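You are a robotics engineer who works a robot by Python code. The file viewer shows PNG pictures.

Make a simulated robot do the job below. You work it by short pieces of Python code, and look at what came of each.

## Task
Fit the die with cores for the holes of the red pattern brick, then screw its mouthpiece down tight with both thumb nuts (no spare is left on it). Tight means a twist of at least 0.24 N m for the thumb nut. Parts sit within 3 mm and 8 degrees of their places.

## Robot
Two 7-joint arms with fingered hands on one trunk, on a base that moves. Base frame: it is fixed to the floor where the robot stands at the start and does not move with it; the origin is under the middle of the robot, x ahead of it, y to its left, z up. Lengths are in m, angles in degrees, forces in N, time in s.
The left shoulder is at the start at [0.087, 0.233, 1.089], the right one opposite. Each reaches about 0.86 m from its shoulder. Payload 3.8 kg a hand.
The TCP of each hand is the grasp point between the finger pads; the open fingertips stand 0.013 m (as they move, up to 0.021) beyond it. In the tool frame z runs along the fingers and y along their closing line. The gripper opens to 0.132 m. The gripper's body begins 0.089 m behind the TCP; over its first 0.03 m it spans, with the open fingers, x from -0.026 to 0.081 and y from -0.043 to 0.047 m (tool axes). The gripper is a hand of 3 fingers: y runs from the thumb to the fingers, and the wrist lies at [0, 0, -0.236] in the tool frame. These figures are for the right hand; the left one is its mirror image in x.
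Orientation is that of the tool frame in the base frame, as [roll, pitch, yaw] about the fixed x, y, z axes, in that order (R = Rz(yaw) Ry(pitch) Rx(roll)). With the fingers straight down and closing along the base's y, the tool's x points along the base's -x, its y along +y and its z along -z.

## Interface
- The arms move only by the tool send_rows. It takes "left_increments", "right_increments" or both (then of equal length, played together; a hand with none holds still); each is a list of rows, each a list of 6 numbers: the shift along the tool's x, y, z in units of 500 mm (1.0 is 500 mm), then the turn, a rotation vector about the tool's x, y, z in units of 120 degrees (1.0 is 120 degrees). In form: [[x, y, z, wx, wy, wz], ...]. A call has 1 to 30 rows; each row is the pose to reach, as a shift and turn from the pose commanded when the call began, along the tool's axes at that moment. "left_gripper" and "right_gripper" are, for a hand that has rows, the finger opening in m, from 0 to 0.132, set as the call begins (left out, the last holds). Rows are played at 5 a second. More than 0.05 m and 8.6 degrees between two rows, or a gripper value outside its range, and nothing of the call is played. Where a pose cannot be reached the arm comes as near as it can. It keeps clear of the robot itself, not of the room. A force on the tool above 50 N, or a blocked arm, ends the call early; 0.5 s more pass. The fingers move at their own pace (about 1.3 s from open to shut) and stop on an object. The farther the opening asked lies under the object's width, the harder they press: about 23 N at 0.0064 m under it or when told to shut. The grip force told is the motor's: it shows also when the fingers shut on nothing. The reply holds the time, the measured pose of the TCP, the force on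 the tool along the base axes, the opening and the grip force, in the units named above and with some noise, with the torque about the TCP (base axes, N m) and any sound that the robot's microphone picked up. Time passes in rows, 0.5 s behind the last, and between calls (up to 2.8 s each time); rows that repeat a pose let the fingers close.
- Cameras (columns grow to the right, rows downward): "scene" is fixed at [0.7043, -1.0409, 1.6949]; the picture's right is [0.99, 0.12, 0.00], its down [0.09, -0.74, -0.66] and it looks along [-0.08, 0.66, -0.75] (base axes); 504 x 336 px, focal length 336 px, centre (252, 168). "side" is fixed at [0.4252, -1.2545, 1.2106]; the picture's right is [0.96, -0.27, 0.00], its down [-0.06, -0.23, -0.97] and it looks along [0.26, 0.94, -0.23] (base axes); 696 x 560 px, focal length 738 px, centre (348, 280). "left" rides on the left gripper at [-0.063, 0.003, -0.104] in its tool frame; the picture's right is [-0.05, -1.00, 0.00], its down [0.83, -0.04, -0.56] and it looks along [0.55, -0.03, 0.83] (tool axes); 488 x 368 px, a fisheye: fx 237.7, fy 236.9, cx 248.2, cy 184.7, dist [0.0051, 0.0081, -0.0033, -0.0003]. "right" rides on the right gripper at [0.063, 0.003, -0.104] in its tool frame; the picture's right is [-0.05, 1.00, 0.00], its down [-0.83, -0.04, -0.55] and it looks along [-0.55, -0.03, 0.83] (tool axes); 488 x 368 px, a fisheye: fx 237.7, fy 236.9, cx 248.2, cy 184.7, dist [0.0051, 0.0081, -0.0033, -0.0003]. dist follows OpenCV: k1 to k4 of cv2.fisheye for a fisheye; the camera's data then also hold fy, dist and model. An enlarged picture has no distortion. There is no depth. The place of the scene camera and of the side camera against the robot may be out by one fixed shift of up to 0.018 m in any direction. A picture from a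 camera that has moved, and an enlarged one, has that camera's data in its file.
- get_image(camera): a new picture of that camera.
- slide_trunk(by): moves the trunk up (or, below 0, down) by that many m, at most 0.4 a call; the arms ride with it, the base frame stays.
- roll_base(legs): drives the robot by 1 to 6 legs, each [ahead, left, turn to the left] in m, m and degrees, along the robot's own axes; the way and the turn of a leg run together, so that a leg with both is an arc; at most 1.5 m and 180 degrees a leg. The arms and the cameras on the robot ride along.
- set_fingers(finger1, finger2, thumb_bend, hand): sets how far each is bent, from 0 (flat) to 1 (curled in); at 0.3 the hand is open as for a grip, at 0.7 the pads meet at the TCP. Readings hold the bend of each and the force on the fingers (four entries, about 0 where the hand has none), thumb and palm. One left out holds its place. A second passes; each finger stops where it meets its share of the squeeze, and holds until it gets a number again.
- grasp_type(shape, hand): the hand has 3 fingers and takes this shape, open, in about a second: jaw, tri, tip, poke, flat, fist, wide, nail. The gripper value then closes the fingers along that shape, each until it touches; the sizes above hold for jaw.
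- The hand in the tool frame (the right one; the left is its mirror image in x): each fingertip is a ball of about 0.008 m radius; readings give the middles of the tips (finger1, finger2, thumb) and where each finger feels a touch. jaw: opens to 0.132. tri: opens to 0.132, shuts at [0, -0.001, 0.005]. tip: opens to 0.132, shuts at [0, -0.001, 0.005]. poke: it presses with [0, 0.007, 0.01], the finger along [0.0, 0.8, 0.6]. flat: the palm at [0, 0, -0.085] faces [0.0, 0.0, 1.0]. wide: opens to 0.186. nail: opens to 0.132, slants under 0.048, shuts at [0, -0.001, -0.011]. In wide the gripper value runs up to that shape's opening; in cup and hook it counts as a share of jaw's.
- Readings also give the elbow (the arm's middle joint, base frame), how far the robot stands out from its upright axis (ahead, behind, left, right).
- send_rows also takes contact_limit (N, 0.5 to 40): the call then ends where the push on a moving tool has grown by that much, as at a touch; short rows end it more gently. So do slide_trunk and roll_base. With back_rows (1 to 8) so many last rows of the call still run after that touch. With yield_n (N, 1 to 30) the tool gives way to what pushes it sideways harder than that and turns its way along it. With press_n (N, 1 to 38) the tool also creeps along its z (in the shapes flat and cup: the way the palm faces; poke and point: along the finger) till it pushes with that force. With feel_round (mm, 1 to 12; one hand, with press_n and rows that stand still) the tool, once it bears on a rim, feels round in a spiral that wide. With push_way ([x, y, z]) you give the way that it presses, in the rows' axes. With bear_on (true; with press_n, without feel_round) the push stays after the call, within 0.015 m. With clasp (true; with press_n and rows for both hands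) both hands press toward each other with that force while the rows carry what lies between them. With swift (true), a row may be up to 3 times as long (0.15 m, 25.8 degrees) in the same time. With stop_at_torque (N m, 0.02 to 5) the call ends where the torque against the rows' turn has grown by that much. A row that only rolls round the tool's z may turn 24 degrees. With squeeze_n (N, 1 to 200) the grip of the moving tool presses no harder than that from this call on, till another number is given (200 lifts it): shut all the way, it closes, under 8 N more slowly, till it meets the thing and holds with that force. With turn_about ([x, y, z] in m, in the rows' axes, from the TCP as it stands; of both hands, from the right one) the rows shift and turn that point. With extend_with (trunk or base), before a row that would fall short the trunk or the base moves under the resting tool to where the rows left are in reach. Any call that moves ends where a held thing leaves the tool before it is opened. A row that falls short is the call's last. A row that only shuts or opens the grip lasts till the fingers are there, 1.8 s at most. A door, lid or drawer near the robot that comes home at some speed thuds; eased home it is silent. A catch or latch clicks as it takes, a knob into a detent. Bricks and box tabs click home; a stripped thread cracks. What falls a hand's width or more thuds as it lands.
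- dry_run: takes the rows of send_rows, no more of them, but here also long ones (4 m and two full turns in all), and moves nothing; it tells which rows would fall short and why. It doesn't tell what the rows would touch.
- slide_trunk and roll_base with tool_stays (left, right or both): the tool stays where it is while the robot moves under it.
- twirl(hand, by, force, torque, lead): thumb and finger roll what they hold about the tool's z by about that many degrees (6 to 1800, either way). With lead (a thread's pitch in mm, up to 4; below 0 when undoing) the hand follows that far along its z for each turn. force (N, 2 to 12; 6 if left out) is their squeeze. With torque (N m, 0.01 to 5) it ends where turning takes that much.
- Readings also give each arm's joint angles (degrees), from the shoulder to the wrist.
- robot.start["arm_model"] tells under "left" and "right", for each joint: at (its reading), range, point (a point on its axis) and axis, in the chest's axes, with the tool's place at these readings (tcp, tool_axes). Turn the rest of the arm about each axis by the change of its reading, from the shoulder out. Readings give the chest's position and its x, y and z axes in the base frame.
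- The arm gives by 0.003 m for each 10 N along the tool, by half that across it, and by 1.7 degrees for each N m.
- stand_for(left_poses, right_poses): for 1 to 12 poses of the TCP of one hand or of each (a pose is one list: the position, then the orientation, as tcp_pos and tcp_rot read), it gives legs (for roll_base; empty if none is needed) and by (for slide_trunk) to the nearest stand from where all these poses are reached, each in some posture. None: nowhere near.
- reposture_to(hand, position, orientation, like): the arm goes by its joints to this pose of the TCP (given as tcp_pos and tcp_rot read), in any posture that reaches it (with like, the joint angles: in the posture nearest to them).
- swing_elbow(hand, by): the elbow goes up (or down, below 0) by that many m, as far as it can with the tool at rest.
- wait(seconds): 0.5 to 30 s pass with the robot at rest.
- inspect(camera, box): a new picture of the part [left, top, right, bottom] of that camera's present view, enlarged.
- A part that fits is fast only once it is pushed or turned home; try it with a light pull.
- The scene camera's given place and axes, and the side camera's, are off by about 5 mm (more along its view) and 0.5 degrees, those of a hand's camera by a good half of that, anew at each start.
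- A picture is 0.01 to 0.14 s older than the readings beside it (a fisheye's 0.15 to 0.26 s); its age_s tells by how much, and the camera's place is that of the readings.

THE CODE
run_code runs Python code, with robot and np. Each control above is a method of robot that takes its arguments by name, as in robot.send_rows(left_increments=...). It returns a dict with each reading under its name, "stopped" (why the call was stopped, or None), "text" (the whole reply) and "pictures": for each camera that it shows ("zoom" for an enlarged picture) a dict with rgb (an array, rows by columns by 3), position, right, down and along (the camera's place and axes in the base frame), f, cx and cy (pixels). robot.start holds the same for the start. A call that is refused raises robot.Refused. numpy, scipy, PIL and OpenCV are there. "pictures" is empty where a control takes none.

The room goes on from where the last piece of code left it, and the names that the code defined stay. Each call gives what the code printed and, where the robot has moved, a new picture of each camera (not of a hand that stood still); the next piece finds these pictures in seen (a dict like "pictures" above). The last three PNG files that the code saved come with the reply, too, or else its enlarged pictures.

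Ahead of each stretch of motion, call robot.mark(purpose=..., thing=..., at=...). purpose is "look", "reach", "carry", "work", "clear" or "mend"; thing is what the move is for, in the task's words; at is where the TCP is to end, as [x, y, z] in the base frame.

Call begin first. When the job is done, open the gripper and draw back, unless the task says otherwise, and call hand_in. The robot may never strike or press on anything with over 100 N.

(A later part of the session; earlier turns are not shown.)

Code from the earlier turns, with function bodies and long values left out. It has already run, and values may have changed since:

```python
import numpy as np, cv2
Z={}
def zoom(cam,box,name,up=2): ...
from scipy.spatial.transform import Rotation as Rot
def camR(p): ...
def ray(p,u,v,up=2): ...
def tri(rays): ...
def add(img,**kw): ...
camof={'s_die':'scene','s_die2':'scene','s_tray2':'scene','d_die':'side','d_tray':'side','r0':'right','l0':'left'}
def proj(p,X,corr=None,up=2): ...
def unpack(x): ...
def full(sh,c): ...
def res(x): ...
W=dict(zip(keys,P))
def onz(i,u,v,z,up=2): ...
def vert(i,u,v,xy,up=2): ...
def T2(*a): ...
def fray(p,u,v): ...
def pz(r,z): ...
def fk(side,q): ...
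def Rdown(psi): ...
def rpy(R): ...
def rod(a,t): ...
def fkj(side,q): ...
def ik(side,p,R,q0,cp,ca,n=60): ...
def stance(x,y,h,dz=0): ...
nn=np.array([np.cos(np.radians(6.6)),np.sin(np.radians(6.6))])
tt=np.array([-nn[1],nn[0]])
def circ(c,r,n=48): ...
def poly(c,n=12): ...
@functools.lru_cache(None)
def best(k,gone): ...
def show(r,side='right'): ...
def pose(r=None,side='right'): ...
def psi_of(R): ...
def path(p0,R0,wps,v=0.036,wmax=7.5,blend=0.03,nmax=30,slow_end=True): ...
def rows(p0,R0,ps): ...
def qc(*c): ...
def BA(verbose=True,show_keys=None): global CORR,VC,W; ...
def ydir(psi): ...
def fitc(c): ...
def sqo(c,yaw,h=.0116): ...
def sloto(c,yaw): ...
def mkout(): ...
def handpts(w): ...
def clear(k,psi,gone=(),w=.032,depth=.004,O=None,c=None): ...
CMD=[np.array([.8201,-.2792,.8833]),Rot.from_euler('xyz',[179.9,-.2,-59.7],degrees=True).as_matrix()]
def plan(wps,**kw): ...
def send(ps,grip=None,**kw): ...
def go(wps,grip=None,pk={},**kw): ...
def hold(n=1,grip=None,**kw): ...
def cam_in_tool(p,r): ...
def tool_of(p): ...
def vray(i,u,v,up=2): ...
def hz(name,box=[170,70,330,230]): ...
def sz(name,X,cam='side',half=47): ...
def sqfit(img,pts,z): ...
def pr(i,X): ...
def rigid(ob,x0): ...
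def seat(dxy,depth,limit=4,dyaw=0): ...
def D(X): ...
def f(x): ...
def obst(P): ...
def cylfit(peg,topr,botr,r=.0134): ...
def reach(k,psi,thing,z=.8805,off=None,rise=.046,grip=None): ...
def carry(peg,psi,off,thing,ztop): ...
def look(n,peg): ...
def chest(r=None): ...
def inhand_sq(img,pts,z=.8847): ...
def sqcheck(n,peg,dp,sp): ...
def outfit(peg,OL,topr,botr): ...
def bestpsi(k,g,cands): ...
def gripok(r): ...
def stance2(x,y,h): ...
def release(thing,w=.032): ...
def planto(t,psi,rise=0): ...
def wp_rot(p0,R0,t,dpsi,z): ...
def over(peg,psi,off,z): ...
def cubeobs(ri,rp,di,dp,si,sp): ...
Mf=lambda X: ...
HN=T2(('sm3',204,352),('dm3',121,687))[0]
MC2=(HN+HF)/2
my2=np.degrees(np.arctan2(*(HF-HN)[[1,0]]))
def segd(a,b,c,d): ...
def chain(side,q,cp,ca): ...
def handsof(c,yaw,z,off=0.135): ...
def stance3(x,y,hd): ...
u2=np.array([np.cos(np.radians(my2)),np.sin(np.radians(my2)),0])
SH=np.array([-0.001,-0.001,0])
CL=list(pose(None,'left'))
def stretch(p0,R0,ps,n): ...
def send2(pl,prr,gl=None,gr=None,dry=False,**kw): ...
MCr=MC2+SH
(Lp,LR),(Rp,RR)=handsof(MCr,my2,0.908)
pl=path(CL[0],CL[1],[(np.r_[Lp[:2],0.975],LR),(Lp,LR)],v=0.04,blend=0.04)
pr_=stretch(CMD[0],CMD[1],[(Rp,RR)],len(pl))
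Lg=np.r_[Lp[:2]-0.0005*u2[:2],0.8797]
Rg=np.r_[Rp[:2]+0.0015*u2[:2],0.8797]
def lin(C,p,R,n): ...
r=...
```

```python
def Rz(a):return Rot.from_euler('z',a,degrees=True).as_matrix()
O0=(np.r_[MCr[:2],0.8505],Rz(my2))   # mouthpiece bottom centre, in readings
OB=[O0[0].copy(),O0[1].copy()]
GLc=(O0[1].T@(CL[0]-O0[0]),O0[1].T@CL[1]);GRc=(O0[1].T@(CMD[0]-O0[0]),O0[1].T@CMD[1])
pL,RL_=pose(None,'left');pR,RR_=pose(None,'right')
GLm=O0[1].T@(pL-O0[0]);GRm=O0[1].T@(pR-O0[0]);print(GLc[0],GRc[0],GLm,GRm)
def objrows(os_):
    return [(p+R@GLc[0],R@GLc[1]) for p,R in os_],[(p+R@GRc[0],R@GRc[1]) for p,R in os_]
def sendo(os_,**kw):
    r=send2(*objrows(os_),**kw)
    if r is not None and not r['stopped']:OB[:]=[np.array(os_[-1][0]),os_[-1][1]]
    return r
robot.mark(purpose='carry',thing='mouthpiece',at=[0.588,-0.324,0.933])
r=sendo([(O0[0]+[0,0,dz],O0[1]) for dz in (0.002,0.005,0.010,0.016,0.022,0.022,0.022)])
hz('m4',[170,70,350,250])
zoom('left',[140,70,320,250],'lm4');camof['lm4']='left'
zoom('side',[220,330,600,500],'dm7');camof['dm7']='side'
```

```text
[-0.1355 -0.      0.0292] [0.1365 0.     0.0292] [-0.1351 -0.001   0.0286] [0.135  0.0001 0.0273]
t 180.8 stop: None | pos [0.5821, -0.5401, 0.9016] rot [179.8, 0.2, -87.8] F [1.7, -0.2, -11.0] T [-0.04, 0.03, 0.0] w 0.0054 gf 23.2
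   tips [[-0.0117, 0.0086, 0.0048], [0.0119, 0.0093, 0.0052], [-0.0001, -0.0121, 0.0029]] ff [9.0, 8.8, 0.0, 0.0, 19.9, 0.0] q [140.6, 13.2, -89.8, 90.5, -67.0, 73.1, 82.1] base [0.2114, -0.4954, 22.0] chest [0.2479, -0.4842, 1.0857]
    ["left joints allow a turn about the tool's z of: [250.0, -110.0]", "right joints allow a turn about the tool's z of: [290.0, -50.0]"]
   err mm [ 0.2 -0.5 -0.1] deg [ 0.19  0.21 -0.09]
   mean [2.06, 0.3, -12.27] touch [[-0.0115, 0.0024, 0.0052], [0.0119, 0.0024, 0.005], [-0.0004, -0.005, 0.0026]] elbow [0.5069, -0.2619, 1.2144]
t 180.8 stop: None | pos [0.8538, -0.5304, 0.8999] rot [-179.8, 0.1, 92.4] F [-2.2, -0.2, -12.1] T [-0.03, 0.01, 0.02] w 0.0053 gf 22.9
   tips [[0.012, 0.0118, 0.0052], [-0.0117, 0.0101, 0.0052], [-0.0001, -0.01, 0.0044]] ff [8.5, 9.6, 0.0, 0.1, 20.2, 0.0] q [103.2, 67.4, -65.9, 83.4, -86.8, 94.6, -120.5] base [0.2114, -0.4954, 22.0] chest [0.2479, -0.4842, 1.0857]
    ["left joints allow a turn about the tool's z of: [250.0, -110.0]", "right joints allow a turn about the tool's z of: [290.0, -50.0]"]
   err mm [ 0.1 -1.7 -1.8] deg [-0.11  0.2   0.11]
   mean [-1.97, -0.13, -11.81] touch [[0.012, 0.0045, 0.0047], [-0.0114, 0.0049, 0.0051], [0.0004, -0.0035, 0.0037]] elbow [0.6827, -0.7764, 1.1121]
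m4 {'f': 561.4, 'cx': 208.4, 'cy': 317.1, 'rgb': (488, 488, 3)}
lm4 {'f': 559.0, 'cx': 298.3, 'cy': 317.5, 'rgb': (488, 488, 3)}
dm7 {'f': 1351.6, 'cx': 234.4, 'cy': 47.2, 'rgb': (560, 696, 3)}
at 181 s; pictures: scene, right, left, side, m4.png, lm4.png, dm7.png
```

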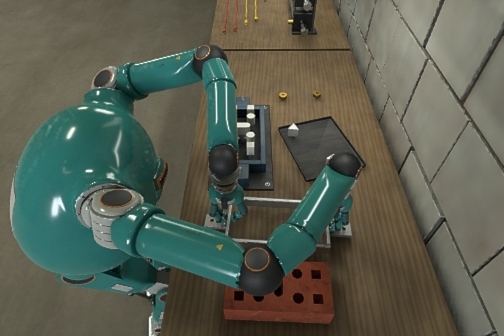

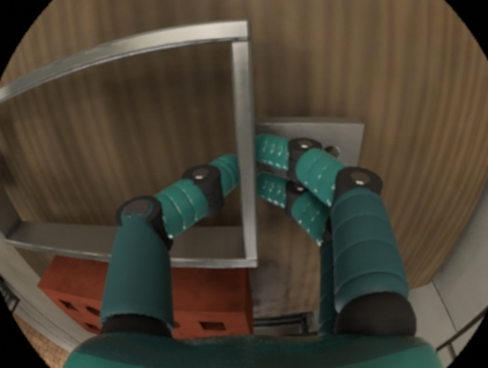

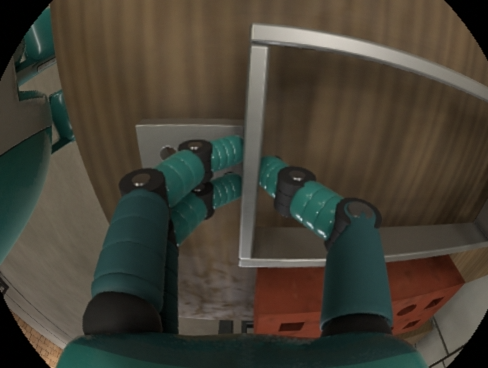

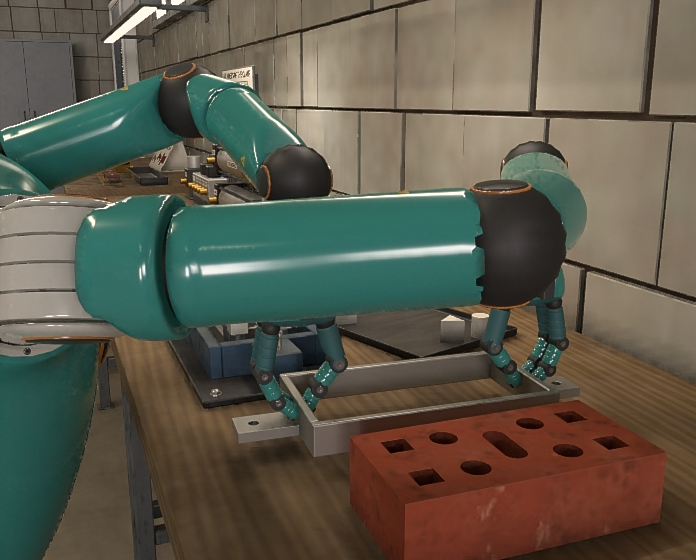

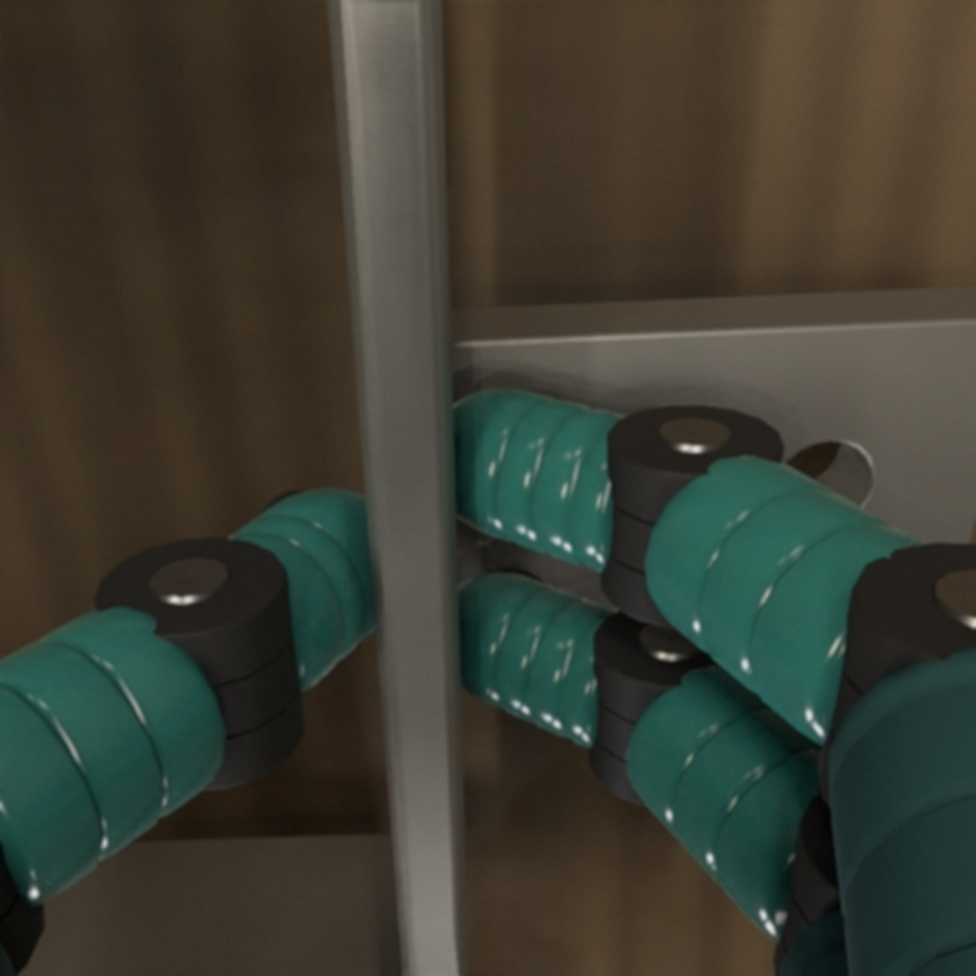

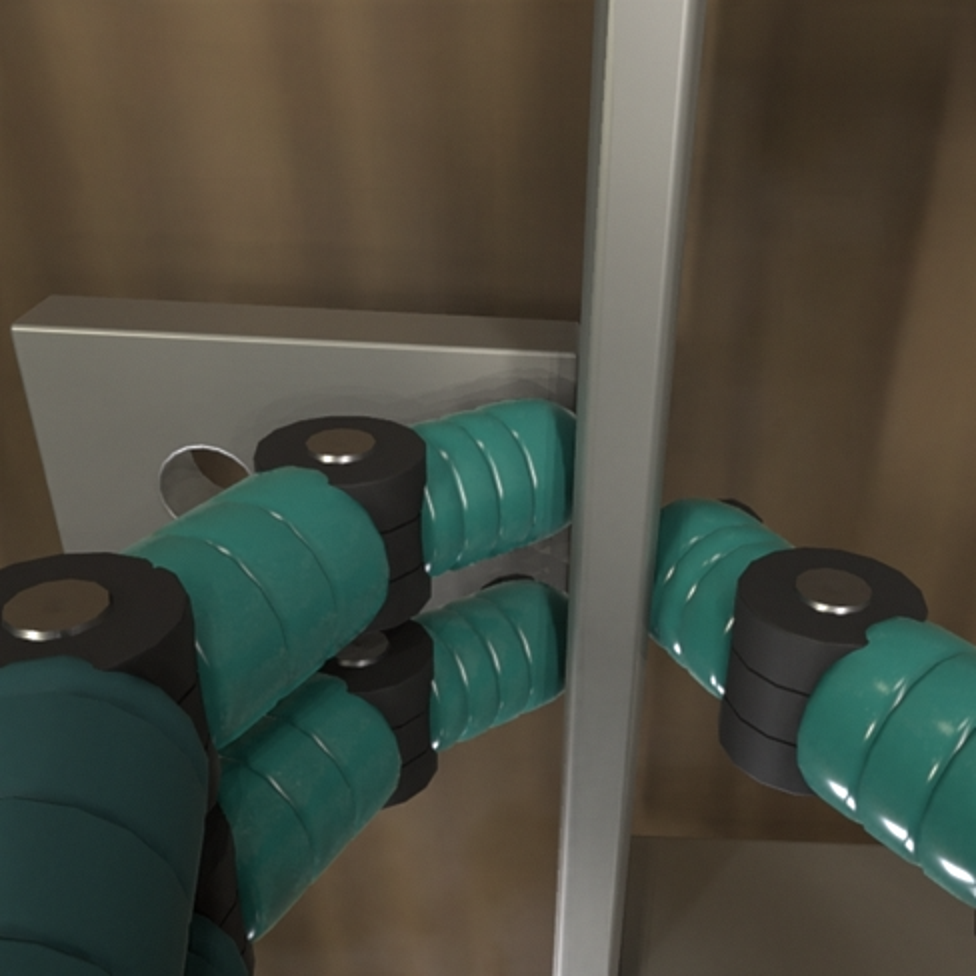

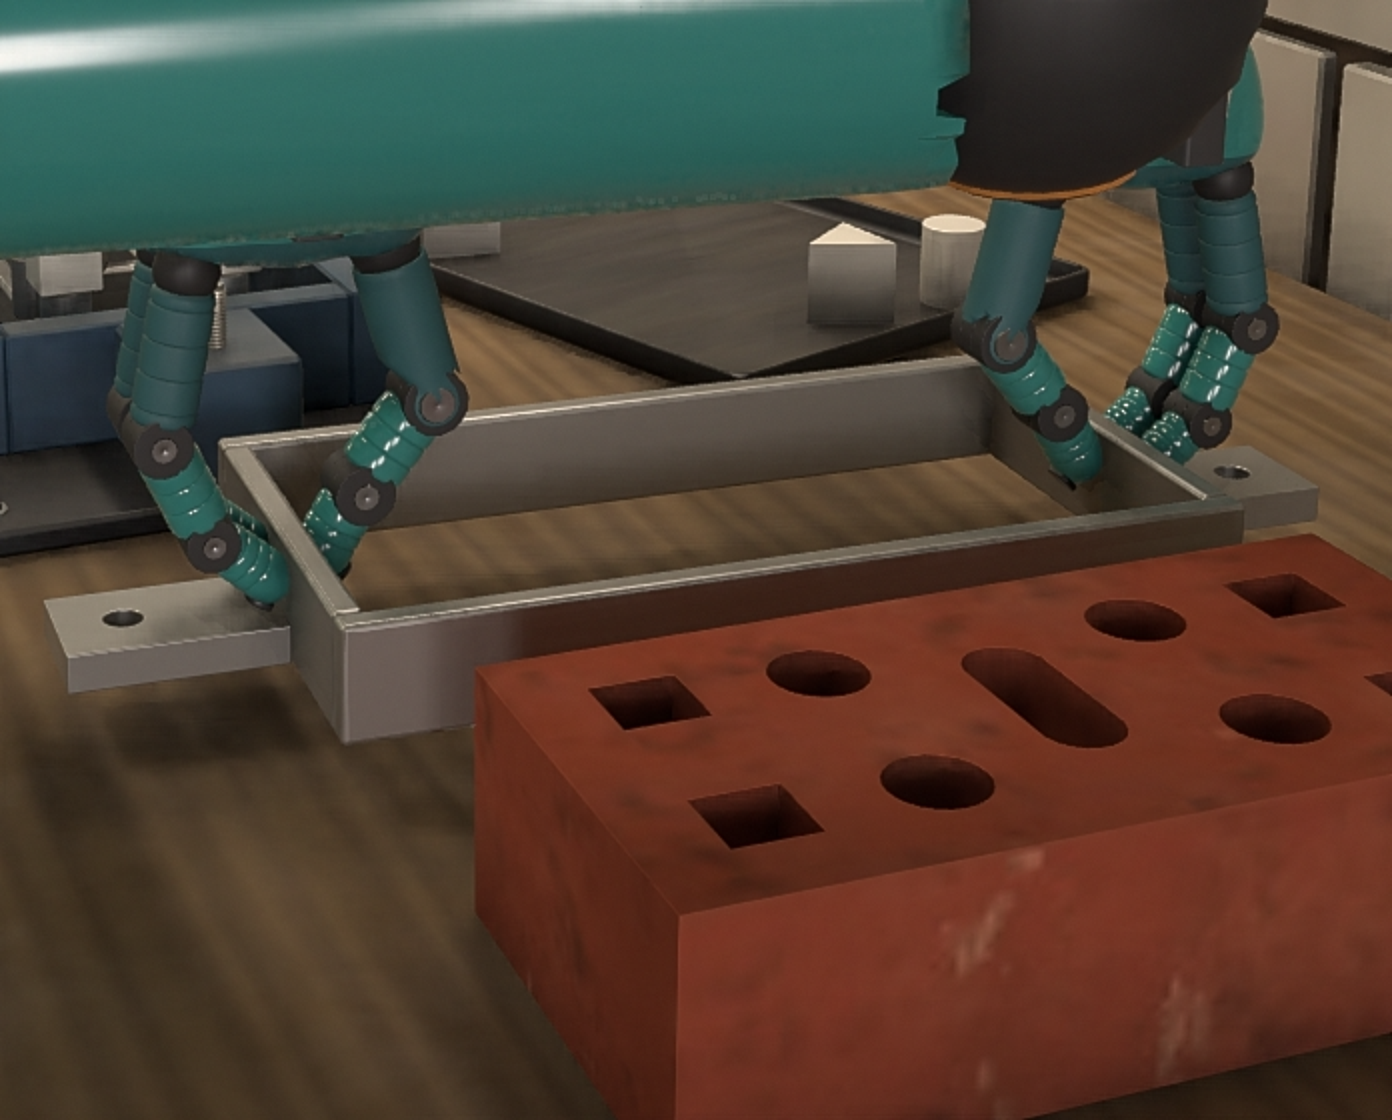

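```python
GRc=(GRc[0]-[0.0005,0,0],GRc[1])
SC=(W['SF']+W['SN'])/2;yS=np.degrees(np.arctan2(*(W['SN']-W['SF'])[[1,0]]));print(SC,yS,np.linalg.norm(W['SN']-W['SF']))
PT=np.r_[(SC+SH)[:2],0.9350]
def sm(x):x=np.clip(x,0,1);return x*x*(3-2*x)
N=28;os_=[]
for i in range(1,N+1):
    s=sm((i-3)/(N-6));up=sm(i/8);dn=sm((i-(N-5))/5)
    p=OB[0]+(PT-OB[0])*s;p[2]=OB[0][2]+(0.962-OB[0][2])*up+(PT[2]-0.962)*dn
    os_.append((p,Rz(my2+(yS-my2)*s)))
os_+= [os_[-1]]*2
a,b=objrows(os_)
print(np.round([np.r_[o[0],x[0][:2],psi_of(x[1]),y[0][:2]] for o,x,y in zip(os_,a,b)],3))
sendo(os_,dry=True)
```

```text
[ 0.572  -0.1886  0.9236] -83.56619682695701 0.3700268758485399
[[  0.717  -0.534   0.876   0.582  -0.54  182.289   0.853  -0.529]
 [  0.717  -0.534   0.886   0.582  -0.54  182.289   0.853  -0.529]
 [  0.717  -0.534   0.901   0.582  -0.54  182.289   0.853  -0.529]
 [  0.716  -0.532   0.917   0.581  -0.536 181.773   0.852  -0.528]
 [  0.714  -0.526   0.934   0.578  -0.527 180.29    0.85   -0.525]
 [  0.71   -0.517   0.948   0.575  -0.512 177.935   0.846  -0.522]
 [  0.705  -0.504   0.958   0.57   -0.492 174.807   0.84   -0.516]
 [  0.698  -0.489   0.962   0.564  -0.468 171.001   0.832  -0.51 ]
 [  0.691  -0.471   0.962   0.559  -0.44  166.615   0.823  -0.503]
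 [  0.682  -0.452   0.962   0.554  -0.409 161.745   0.811  -0.494]
 [  0.673  -0.431   0.962   0.549  -0.377 156.487   0.798  -0.485]
 [  0.664  -0.408   0.962   0.545  -0.343 150.94    0.783  -0.474]
 [  0.654  -0.385   0.962   0.543  -0.308 145.199   0.766  -0.463]
 [  0.644  -0.362   0.962   0.541  -0.274 139.362   0.747  -0.45 ]
 [  0.634  -0.338   0.962   0.541  -0.24  133.524   0.728  -0.437]
 [  0.624  -0.315   0.962   0.541  -0.208 127.783   0.708  -0.423]
 [  0.615  -0.293   0.962   0.543  -0.179 122.236   0.688  -0.408]
 [  0.606  -0.272   0.962   0.545  -0.151 116.978   0.668  -0.393]
 [  0.598  -0.253   0.962   0.547  -0.127 112.108   0.649  -0.379]
 [  0.59   -0.235   0.962   0.549  -0.106 107.722   0.632  -0.364]
 [  0.584  -0.22    0.962   0.551  -0.088 103.916   0.616  -0.352]
 [  0.578  -0.207   0.962   0.553  -0.074 100.788   0.604  -0.341]
 [  0.574  -0.198   0.962   0.555  -0.064  98.433   0.594  -0.332]
 [  0.572  -0.192   0.959   0.555  -0.057  96.95    0.588  -0.327]
 [  0.571  -0.19    0.952   0.556  -0.055  96.434   0.586  -0.325]
 [  0.571  -0.19    0.945   0.556  -0.055  96.434   0.586  -0.325]
 [  0.571  -0.19    0.938   0.556  -0.055  96.434   0.586  -0.325]
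 [  0.571  -0.19    0.935   0.556  -0.055  96.434   0.586  -0.325]
 [  0.571  -0.19    0.935   0.556  -0.055  96.434   0.586  -0.325]
 [  0.571  -0.19    0.935   0.556  -0.055  96.434   0.586  -0.325]]
every row is in reach
left fingertips at the last pose, as now bent (base frame): [[0.566, -0.045, 0.958], [0.543, -0.048, 0.958], [0.557, -0.068, 0.96]]
right fingertips at the last pose, as now bent (base frame): [[0.599, -0.335, 0.959], [0.575, -0.337, 0.959], [0.584, -0.316, 0.96]]
at 181 s; pictures: scene, side
```

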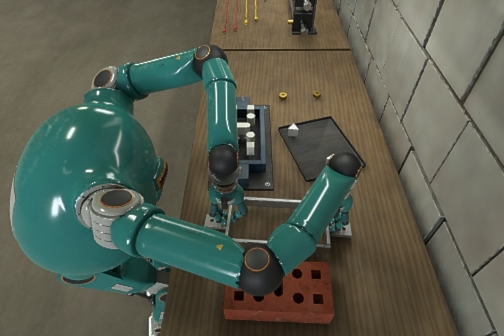

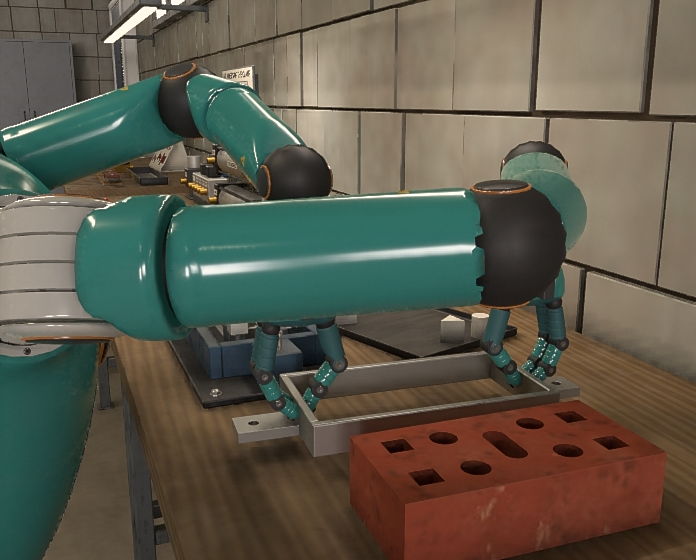

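```python
r=sendo(os_)
hz('m5',[220,70,400,250])
zoom('left',[90,70,270,250],'lm5');camof['lm5']='left'
sz('dm8',W['SN']+[0,0,0.01],'side',half=47)
```

```text
t 187.7 stop: None | pos [0.5546, -0.0568, 0.9625] rot [-179.9, 0.0, -173.8] F [-0.9, -0.7, -11.9] T [0.02, -0.01, 0.0] w 0.0048 gf 22.8
   tips [[-0.0117, 0.0086, 0.0048], [0.0119, 0.0093, 0.0052], [-0.0002, -0.011, 0.0034]] ff [9.5, 9.8, 0.0, 0.1, 18.9, 0.0] q [116.6, 84.9, -76.5, 107.4, -74.3, 92.6, -56.4] base [0.2114, -0.4954, 22.0] chest [0.2469, -0.4839, 1.086]
    ["left joints allow a turn about the tool's z of: [110.0, -230.0]", "right joints allow a turn about the tool's z of: [160.0, -190.0]"]
   err mm [-1.2 -1.8 -1.7] deg [-0.1  -0.01 -0.23]
   mean [0.02, 0.73, -12.12] touch [[-0.0123, 0.0036, 0.0054], [0.0121, 0.0029, 0.0049], [0.0004, -0.0063, 0.0043]] elbow [0.2795, 0.0535, 1.1803]
t 187.7 stop: None | pos [0.5838, -0.3252, 0.9652] rot [-179.7, 0.2, 6.4] F [-0.4, -1.6, -12.8] T [-0.04, -0.01, 0.03] w 0.005 gf 22.8
   tips [[0.012, 0.0118, 0.0052], [-0.0117, 0.0101, 0.0052], [-0.0001, -0.01, 0.0044]] ff [8.7, 10.1, 0.0, 0.1, 18.6, 0.0] q [123.9, 40.7, -70.4, 105.1, -75.7, 93.9, 18.5] base [0.2114, -0.4954, 22.0] chest [0.2469, -0.4839, 1.086]
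    ["left joints allow a turn about the tool's z of: [110.0, -230.0]", "right joints allow a turn about the tool's z of: [160.0, -190.0]"]
   err mm [-2.5 -0.4  1. ] deg [ 0.28  0.23 -0.03]
   mean [-0.01, -0.25, -12.5] touch [[0.0116, 0.0056, 0.0045], [-0.0125, 0.0052, 0.0053], [-0.0002, -0.0042, 0.004]] elbow [0.6845, -0.6102, 1.1729]
m5 {'f': 514.9, 'cx': 67.2, 'cy': 318.2, 'rgb': (488, 488, 3)}
lm5 {'f': 506.5, 'cx': 437.3, 'cy': 318.4, 'rgb': (488, 488, 3)}
dm8 {'f': 4396.4, 'cx': 771.0, 'cy': 23.8, 'rgb': (560, 696, 3)}
at 188 s; pictures: scene, right, left, side, m5.png, lm5.png, dm8.png
```

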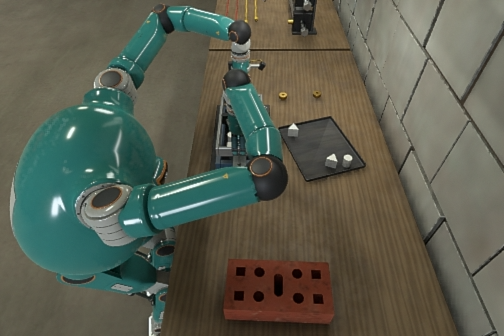

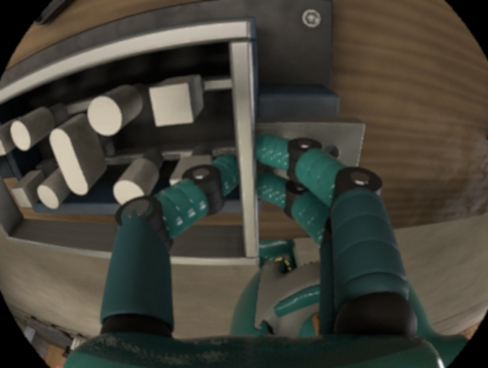

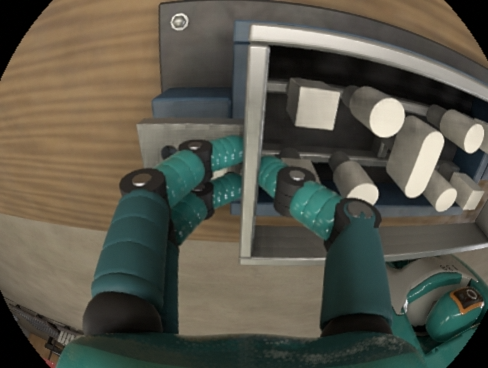

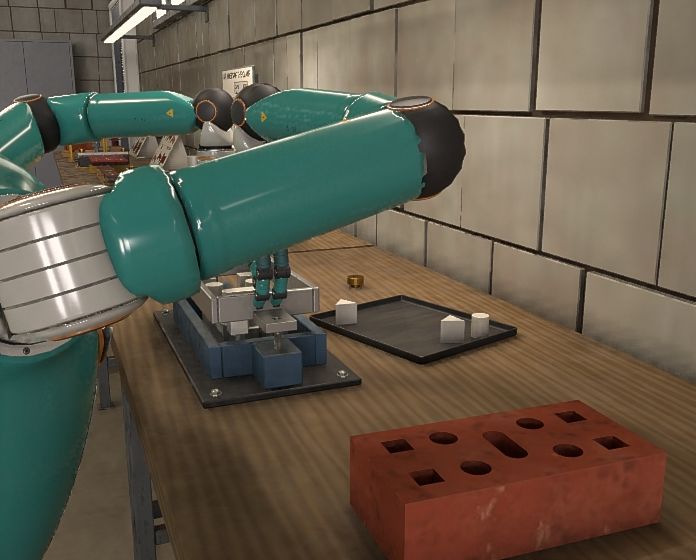

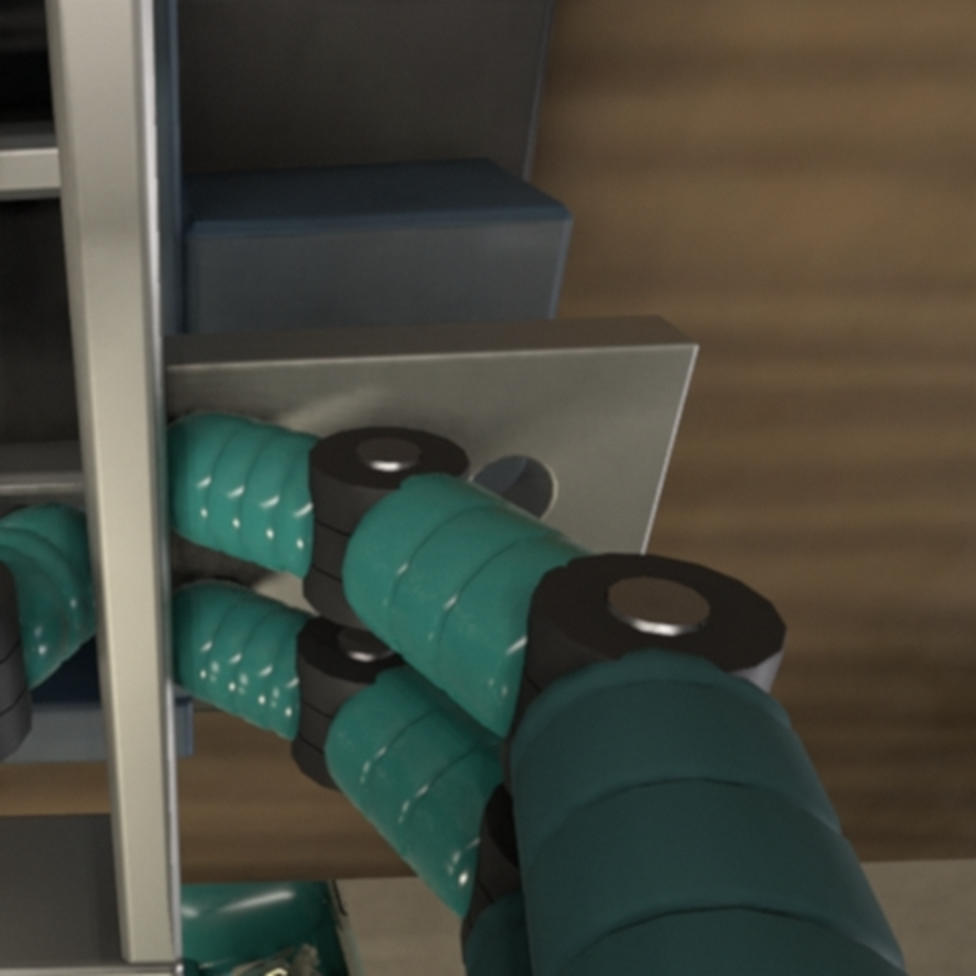

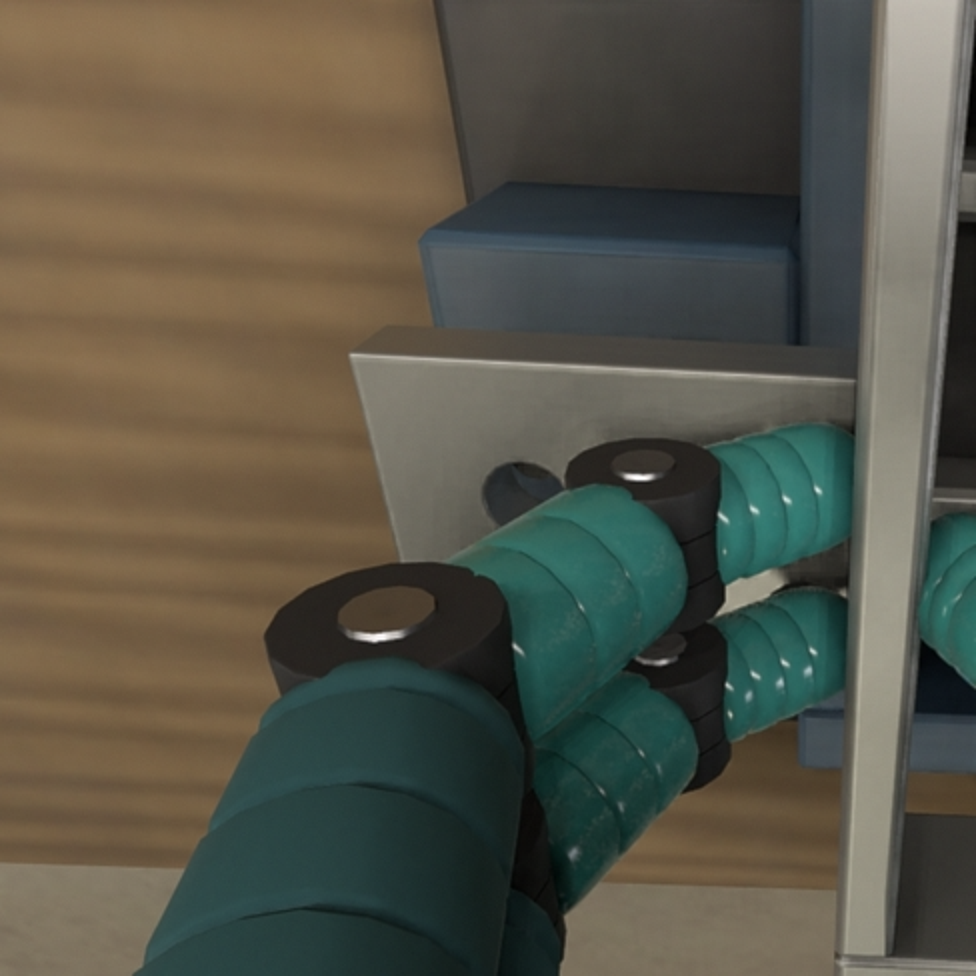

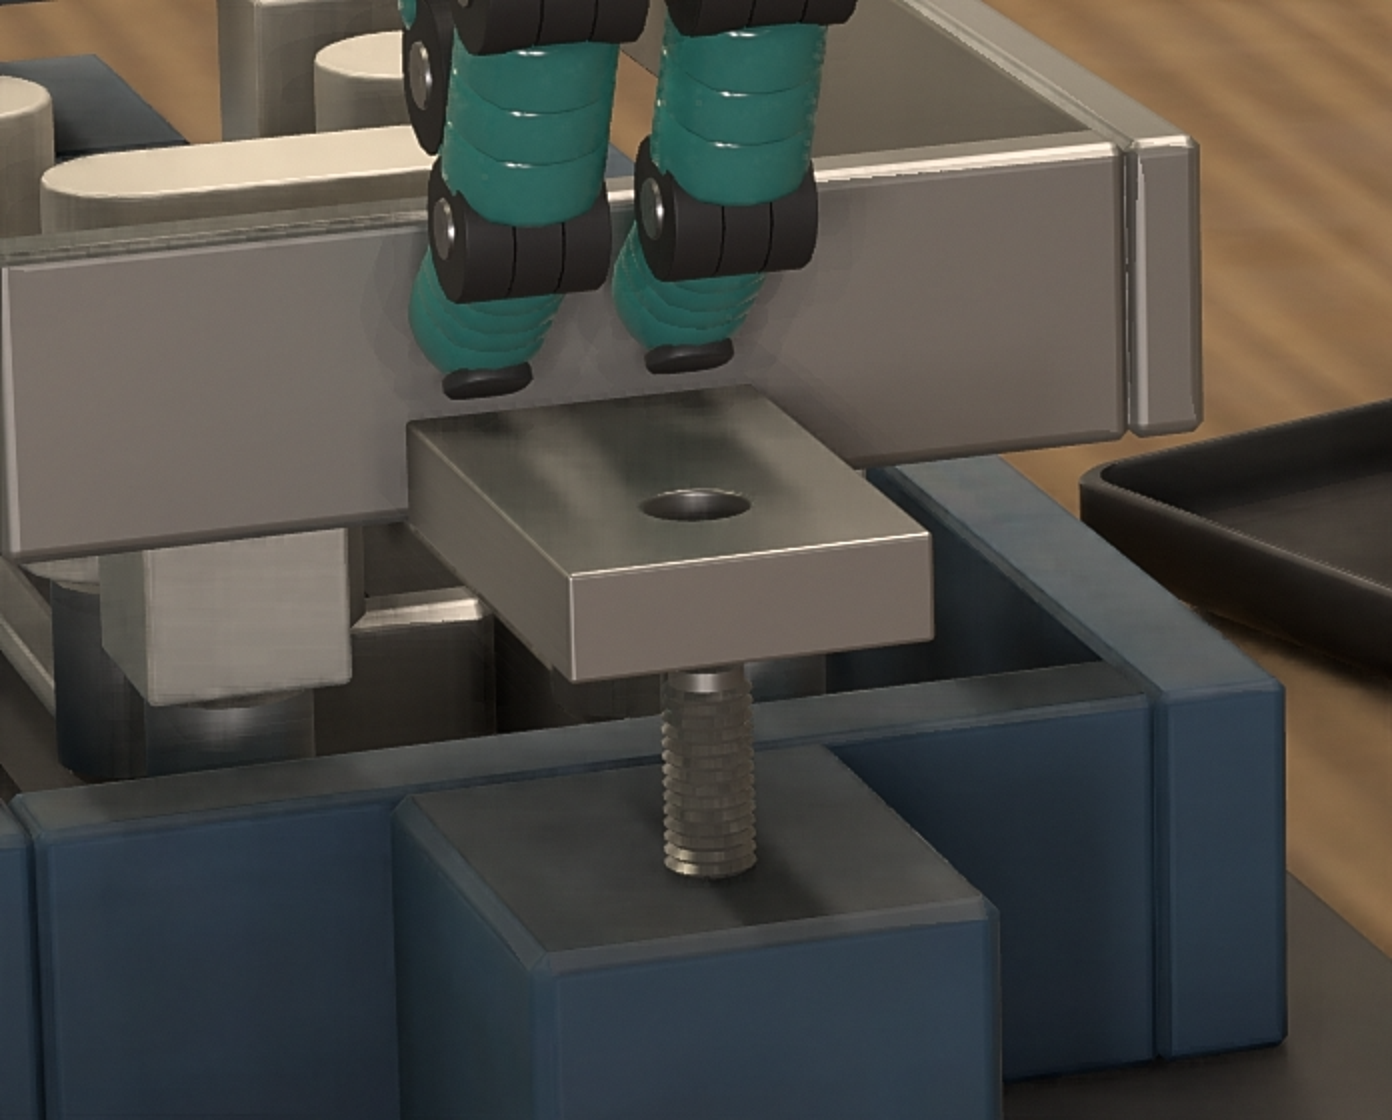

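```python
f4=lambda x:np.round(np.array(x)*1000,1)
print('stud base',f4(D(onz('dm8',710,865,0.9004))))
for uv in [(545,962),(993,905),(400,800),(825,745),(1283,684)]:print(uv,f4(D(onz('dm8',*uv,0.9004))))
for z in (0.941,0.9425,0.944):print(z,'hole',f4(D(onz('dm8',695,505,z))),'corners',f4(D(onz('dm8',571,575,z))),f4(D(onz('dm8',930,532,z))))
# hand cameras: at grip on table
print('left on table: corner',f4(onz('lm3',10,331,0.857)-HN),'hole',f4(onz('lm3',204,487,0.857)-HN))
print('cam heights',Z['lm3']['position'],Z['lm5']['position'],Z['m3']['position'],Z['m5']['position'])
zl=0.857+Z['lm5']['position'][2]-Z['lm3']['position'][2]-0.0005;zr=0.857+Z['m5']['position'][2]-Z['m3']['position'][2]-0.0005;print(zl,zr)
print('R lug corner',f4(D(onz('m5',698,346,zr))),'hole',f4(D(onz('m5',513,491,zr))),'boss',f4(D(onz('m5',569,216,0.9004))),f4(D(onz('m5',188,233,0.9004))),'diecorner',f4(D(onz('m5',192,755,0.9004))))
print('L lug corner',f4(D(onz('lm5',350,354,zl))),'hole',f4(D(onz('lm5',524,496,zl))),'boss',f4(D(onz('lm5',420,243,0.9004))),f4(D(onz('lm5',795,258,0.9004))),'diecorner',f4(D(onz('lm5',799,767,0.9004))))
```

```text
stud base [[   0.  -184.4  900.4]]
(545, 962) [[ -25.1 -207.8  900.4]]
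(993, 905) [[  24.1 -208.3  900.4]]
(400, 800) [[ -25.2 -150.5  900.4]]
(825, 745) [[  24.2 -149.5  900.4]]
(1283, 684) [[  79.9 -147.8  900.4]]
0.941 hole [[  -0.8 -184.5  941. ]] corners [[ -20.2 -204.2  941. ]] [[  19.3 -203.4  941. ]]
0.9425 hole [[  -2.3 -189.4  942.5]] corners [[ -21.6 -208.9  942.5]] [[  17.7 -208.2  942.5]]
0.944 hole [[  -3.7 -194.2  944. ]] corners [[ -22.9 -213.6  944. ]] [[  16.2 -212.9  944. ]]
left on table: corner [-19.8  16.6   0. ] hole [ 0.3 -1.3  0. ]
cam heights [ 0.5755 -0.4764  0.9812] [ 0.6172 -0.0451  1.064 ] [ 0.8528 -0.466   0.9819] [ 0.648  -0.321   1.0677]
0.9393000000000001 0.9423000000000001
R lug corner [[  17.7 -206.4  942.3]] hole [[  -0.9 -186.8  942.3]] boss [[  24.3 -204.   900.4]] [[  24.7 -145.7  900.4]] diecorner [[ -80.6 -144.4  900.4]]
L lug corner [[ 16.9 200.4 939.3]] hole [[ -1.9 181.3 939.3]] boss [[ 21.4 205.2 900.4]] [[ 22.  147.  900.4]] diecorner [[-82.8 145.7 900.4]]
at 188 s; pictures: none, as the robot has not moved
```

```python
n3=np.r_[nn,0];t3=np.r_[tt,0]
def nudge(dl,dr,n=3,rep=2,**kw):
    L=CL[0]+dl[0]*n3+dl[1]*t3+[0,0,dl[2]];R=CMD[0]+dr[0]*n3+dr[1]*t3+[0,0,dr[2]]
    a=lin(CL,L,CL[1],n);b=lin(CMD,R,CMD[1],n)
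    return send2(a+[a[-1]]*rep,b+[b[-1]]*rep,**kw)
r=nudge((0.0003,0.0033,-0.002),(0.0016,0.0033,-0.0055),n=2,rep=2)
hz('m6',[220,70,400,250])
zoom('left',[90,70,270,250],'lm6');camof['lm6']='left'
sz('dm9',W['SN']+[0,0,0.01],'side',half=47)
```

```text
t 188.6 stop: None | pos [0.5562, -0.052, 0.9612] rot [180.0, 0.0, -173.7] F [-0.2, 2.1, -11.7] T [0.07, 0.01, 0.01] w 0.0048 gf 23.1
   tips [[-0.0117, 0.0086, 0.0048], [0.0119, 0.0093, 0.0052], [-0.0002, -0.011, 0.0034]] ff [10.0, 10.3, 0.1, 0.0, 18.2, 0.0] q [116.2, 85.0, -76.6, 107.0, -74.5, 92.5, -57.1] base [0.2114, -0.4954, 22.0] chest [0.247, -0.4839, 1.086]
    ["left joints allow a turn about the tool's z of: [110.0, -230.0]", "right joints allow a turn about the tool's z of: [160.0, -190.0]"]
   err mm [ 0.5 -0.3 -1. ] deg [ 0.    0.   -0.13]
   mean [-0.42, 1.45, -12.12] touch [[-0.0117, 0.0028, 0.0054], [0.0125, 0.0027, 0.0045], [-0.0002, -0.0068, 0.003]] elbow [0.2761, 0.0531, 1.1776]
t 188.6 stop: None | pos [0.587, -0.3233, 0.9588] rot [-179.8, 0.2, 6.4] F [0.1, -1.7, -12.0] T [-0.03, 0.0, 0.02] w 0.005 gf 22.7
   tips [[0.012, 0.0118, 0.0052], [-0.0117, 0.0101, 0.0052], [-0.0001, -0.01, 0.0044]] ff [9.0, 10.9, 0.0, 0.0, 17.7, 0.0] q [123.5, 40.0, -70.9, 104.3, -76.3, 93.6, 18.2] base [0.2114, -0.4954, 22.0] chest [0.247, -0.4839, 1.086]
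    ["left joints allow a turn about the tool's z of: [110.0, -230.0]", "right joints allow a turn about the tool's z of: [160.0, -190.0]"]
   err mm [-0.5 -2.   0.1] deg [ 0.18  0.22 -0.03]
   mean [0.17, -2.14, -11.8] touch [[0.0113, 0.0045, 0.0054], [-0.0123, 0.0048, 0.0052], [0.0006, -0.0044, 0.0038]] elbow [0.6813, -0.6029, 1.1697]
m6 {'f': 514.9, 'cx': 67.2, 'cy': 318.2, 'rgb': (488, 488, 3)}
lm6 {'f': 506.5, 'cx': 437.3, 'cy': 318.4, 'rgb': (488, 488, 3)}
dm9 {'f': 4396.4, 'cx': 771.0, 'cy': 23.8, 'rgb': (560, 696, 3)}
at 189 s; pictures: scene, right, left, side, m6.png, lm6.png, dm9.png
```

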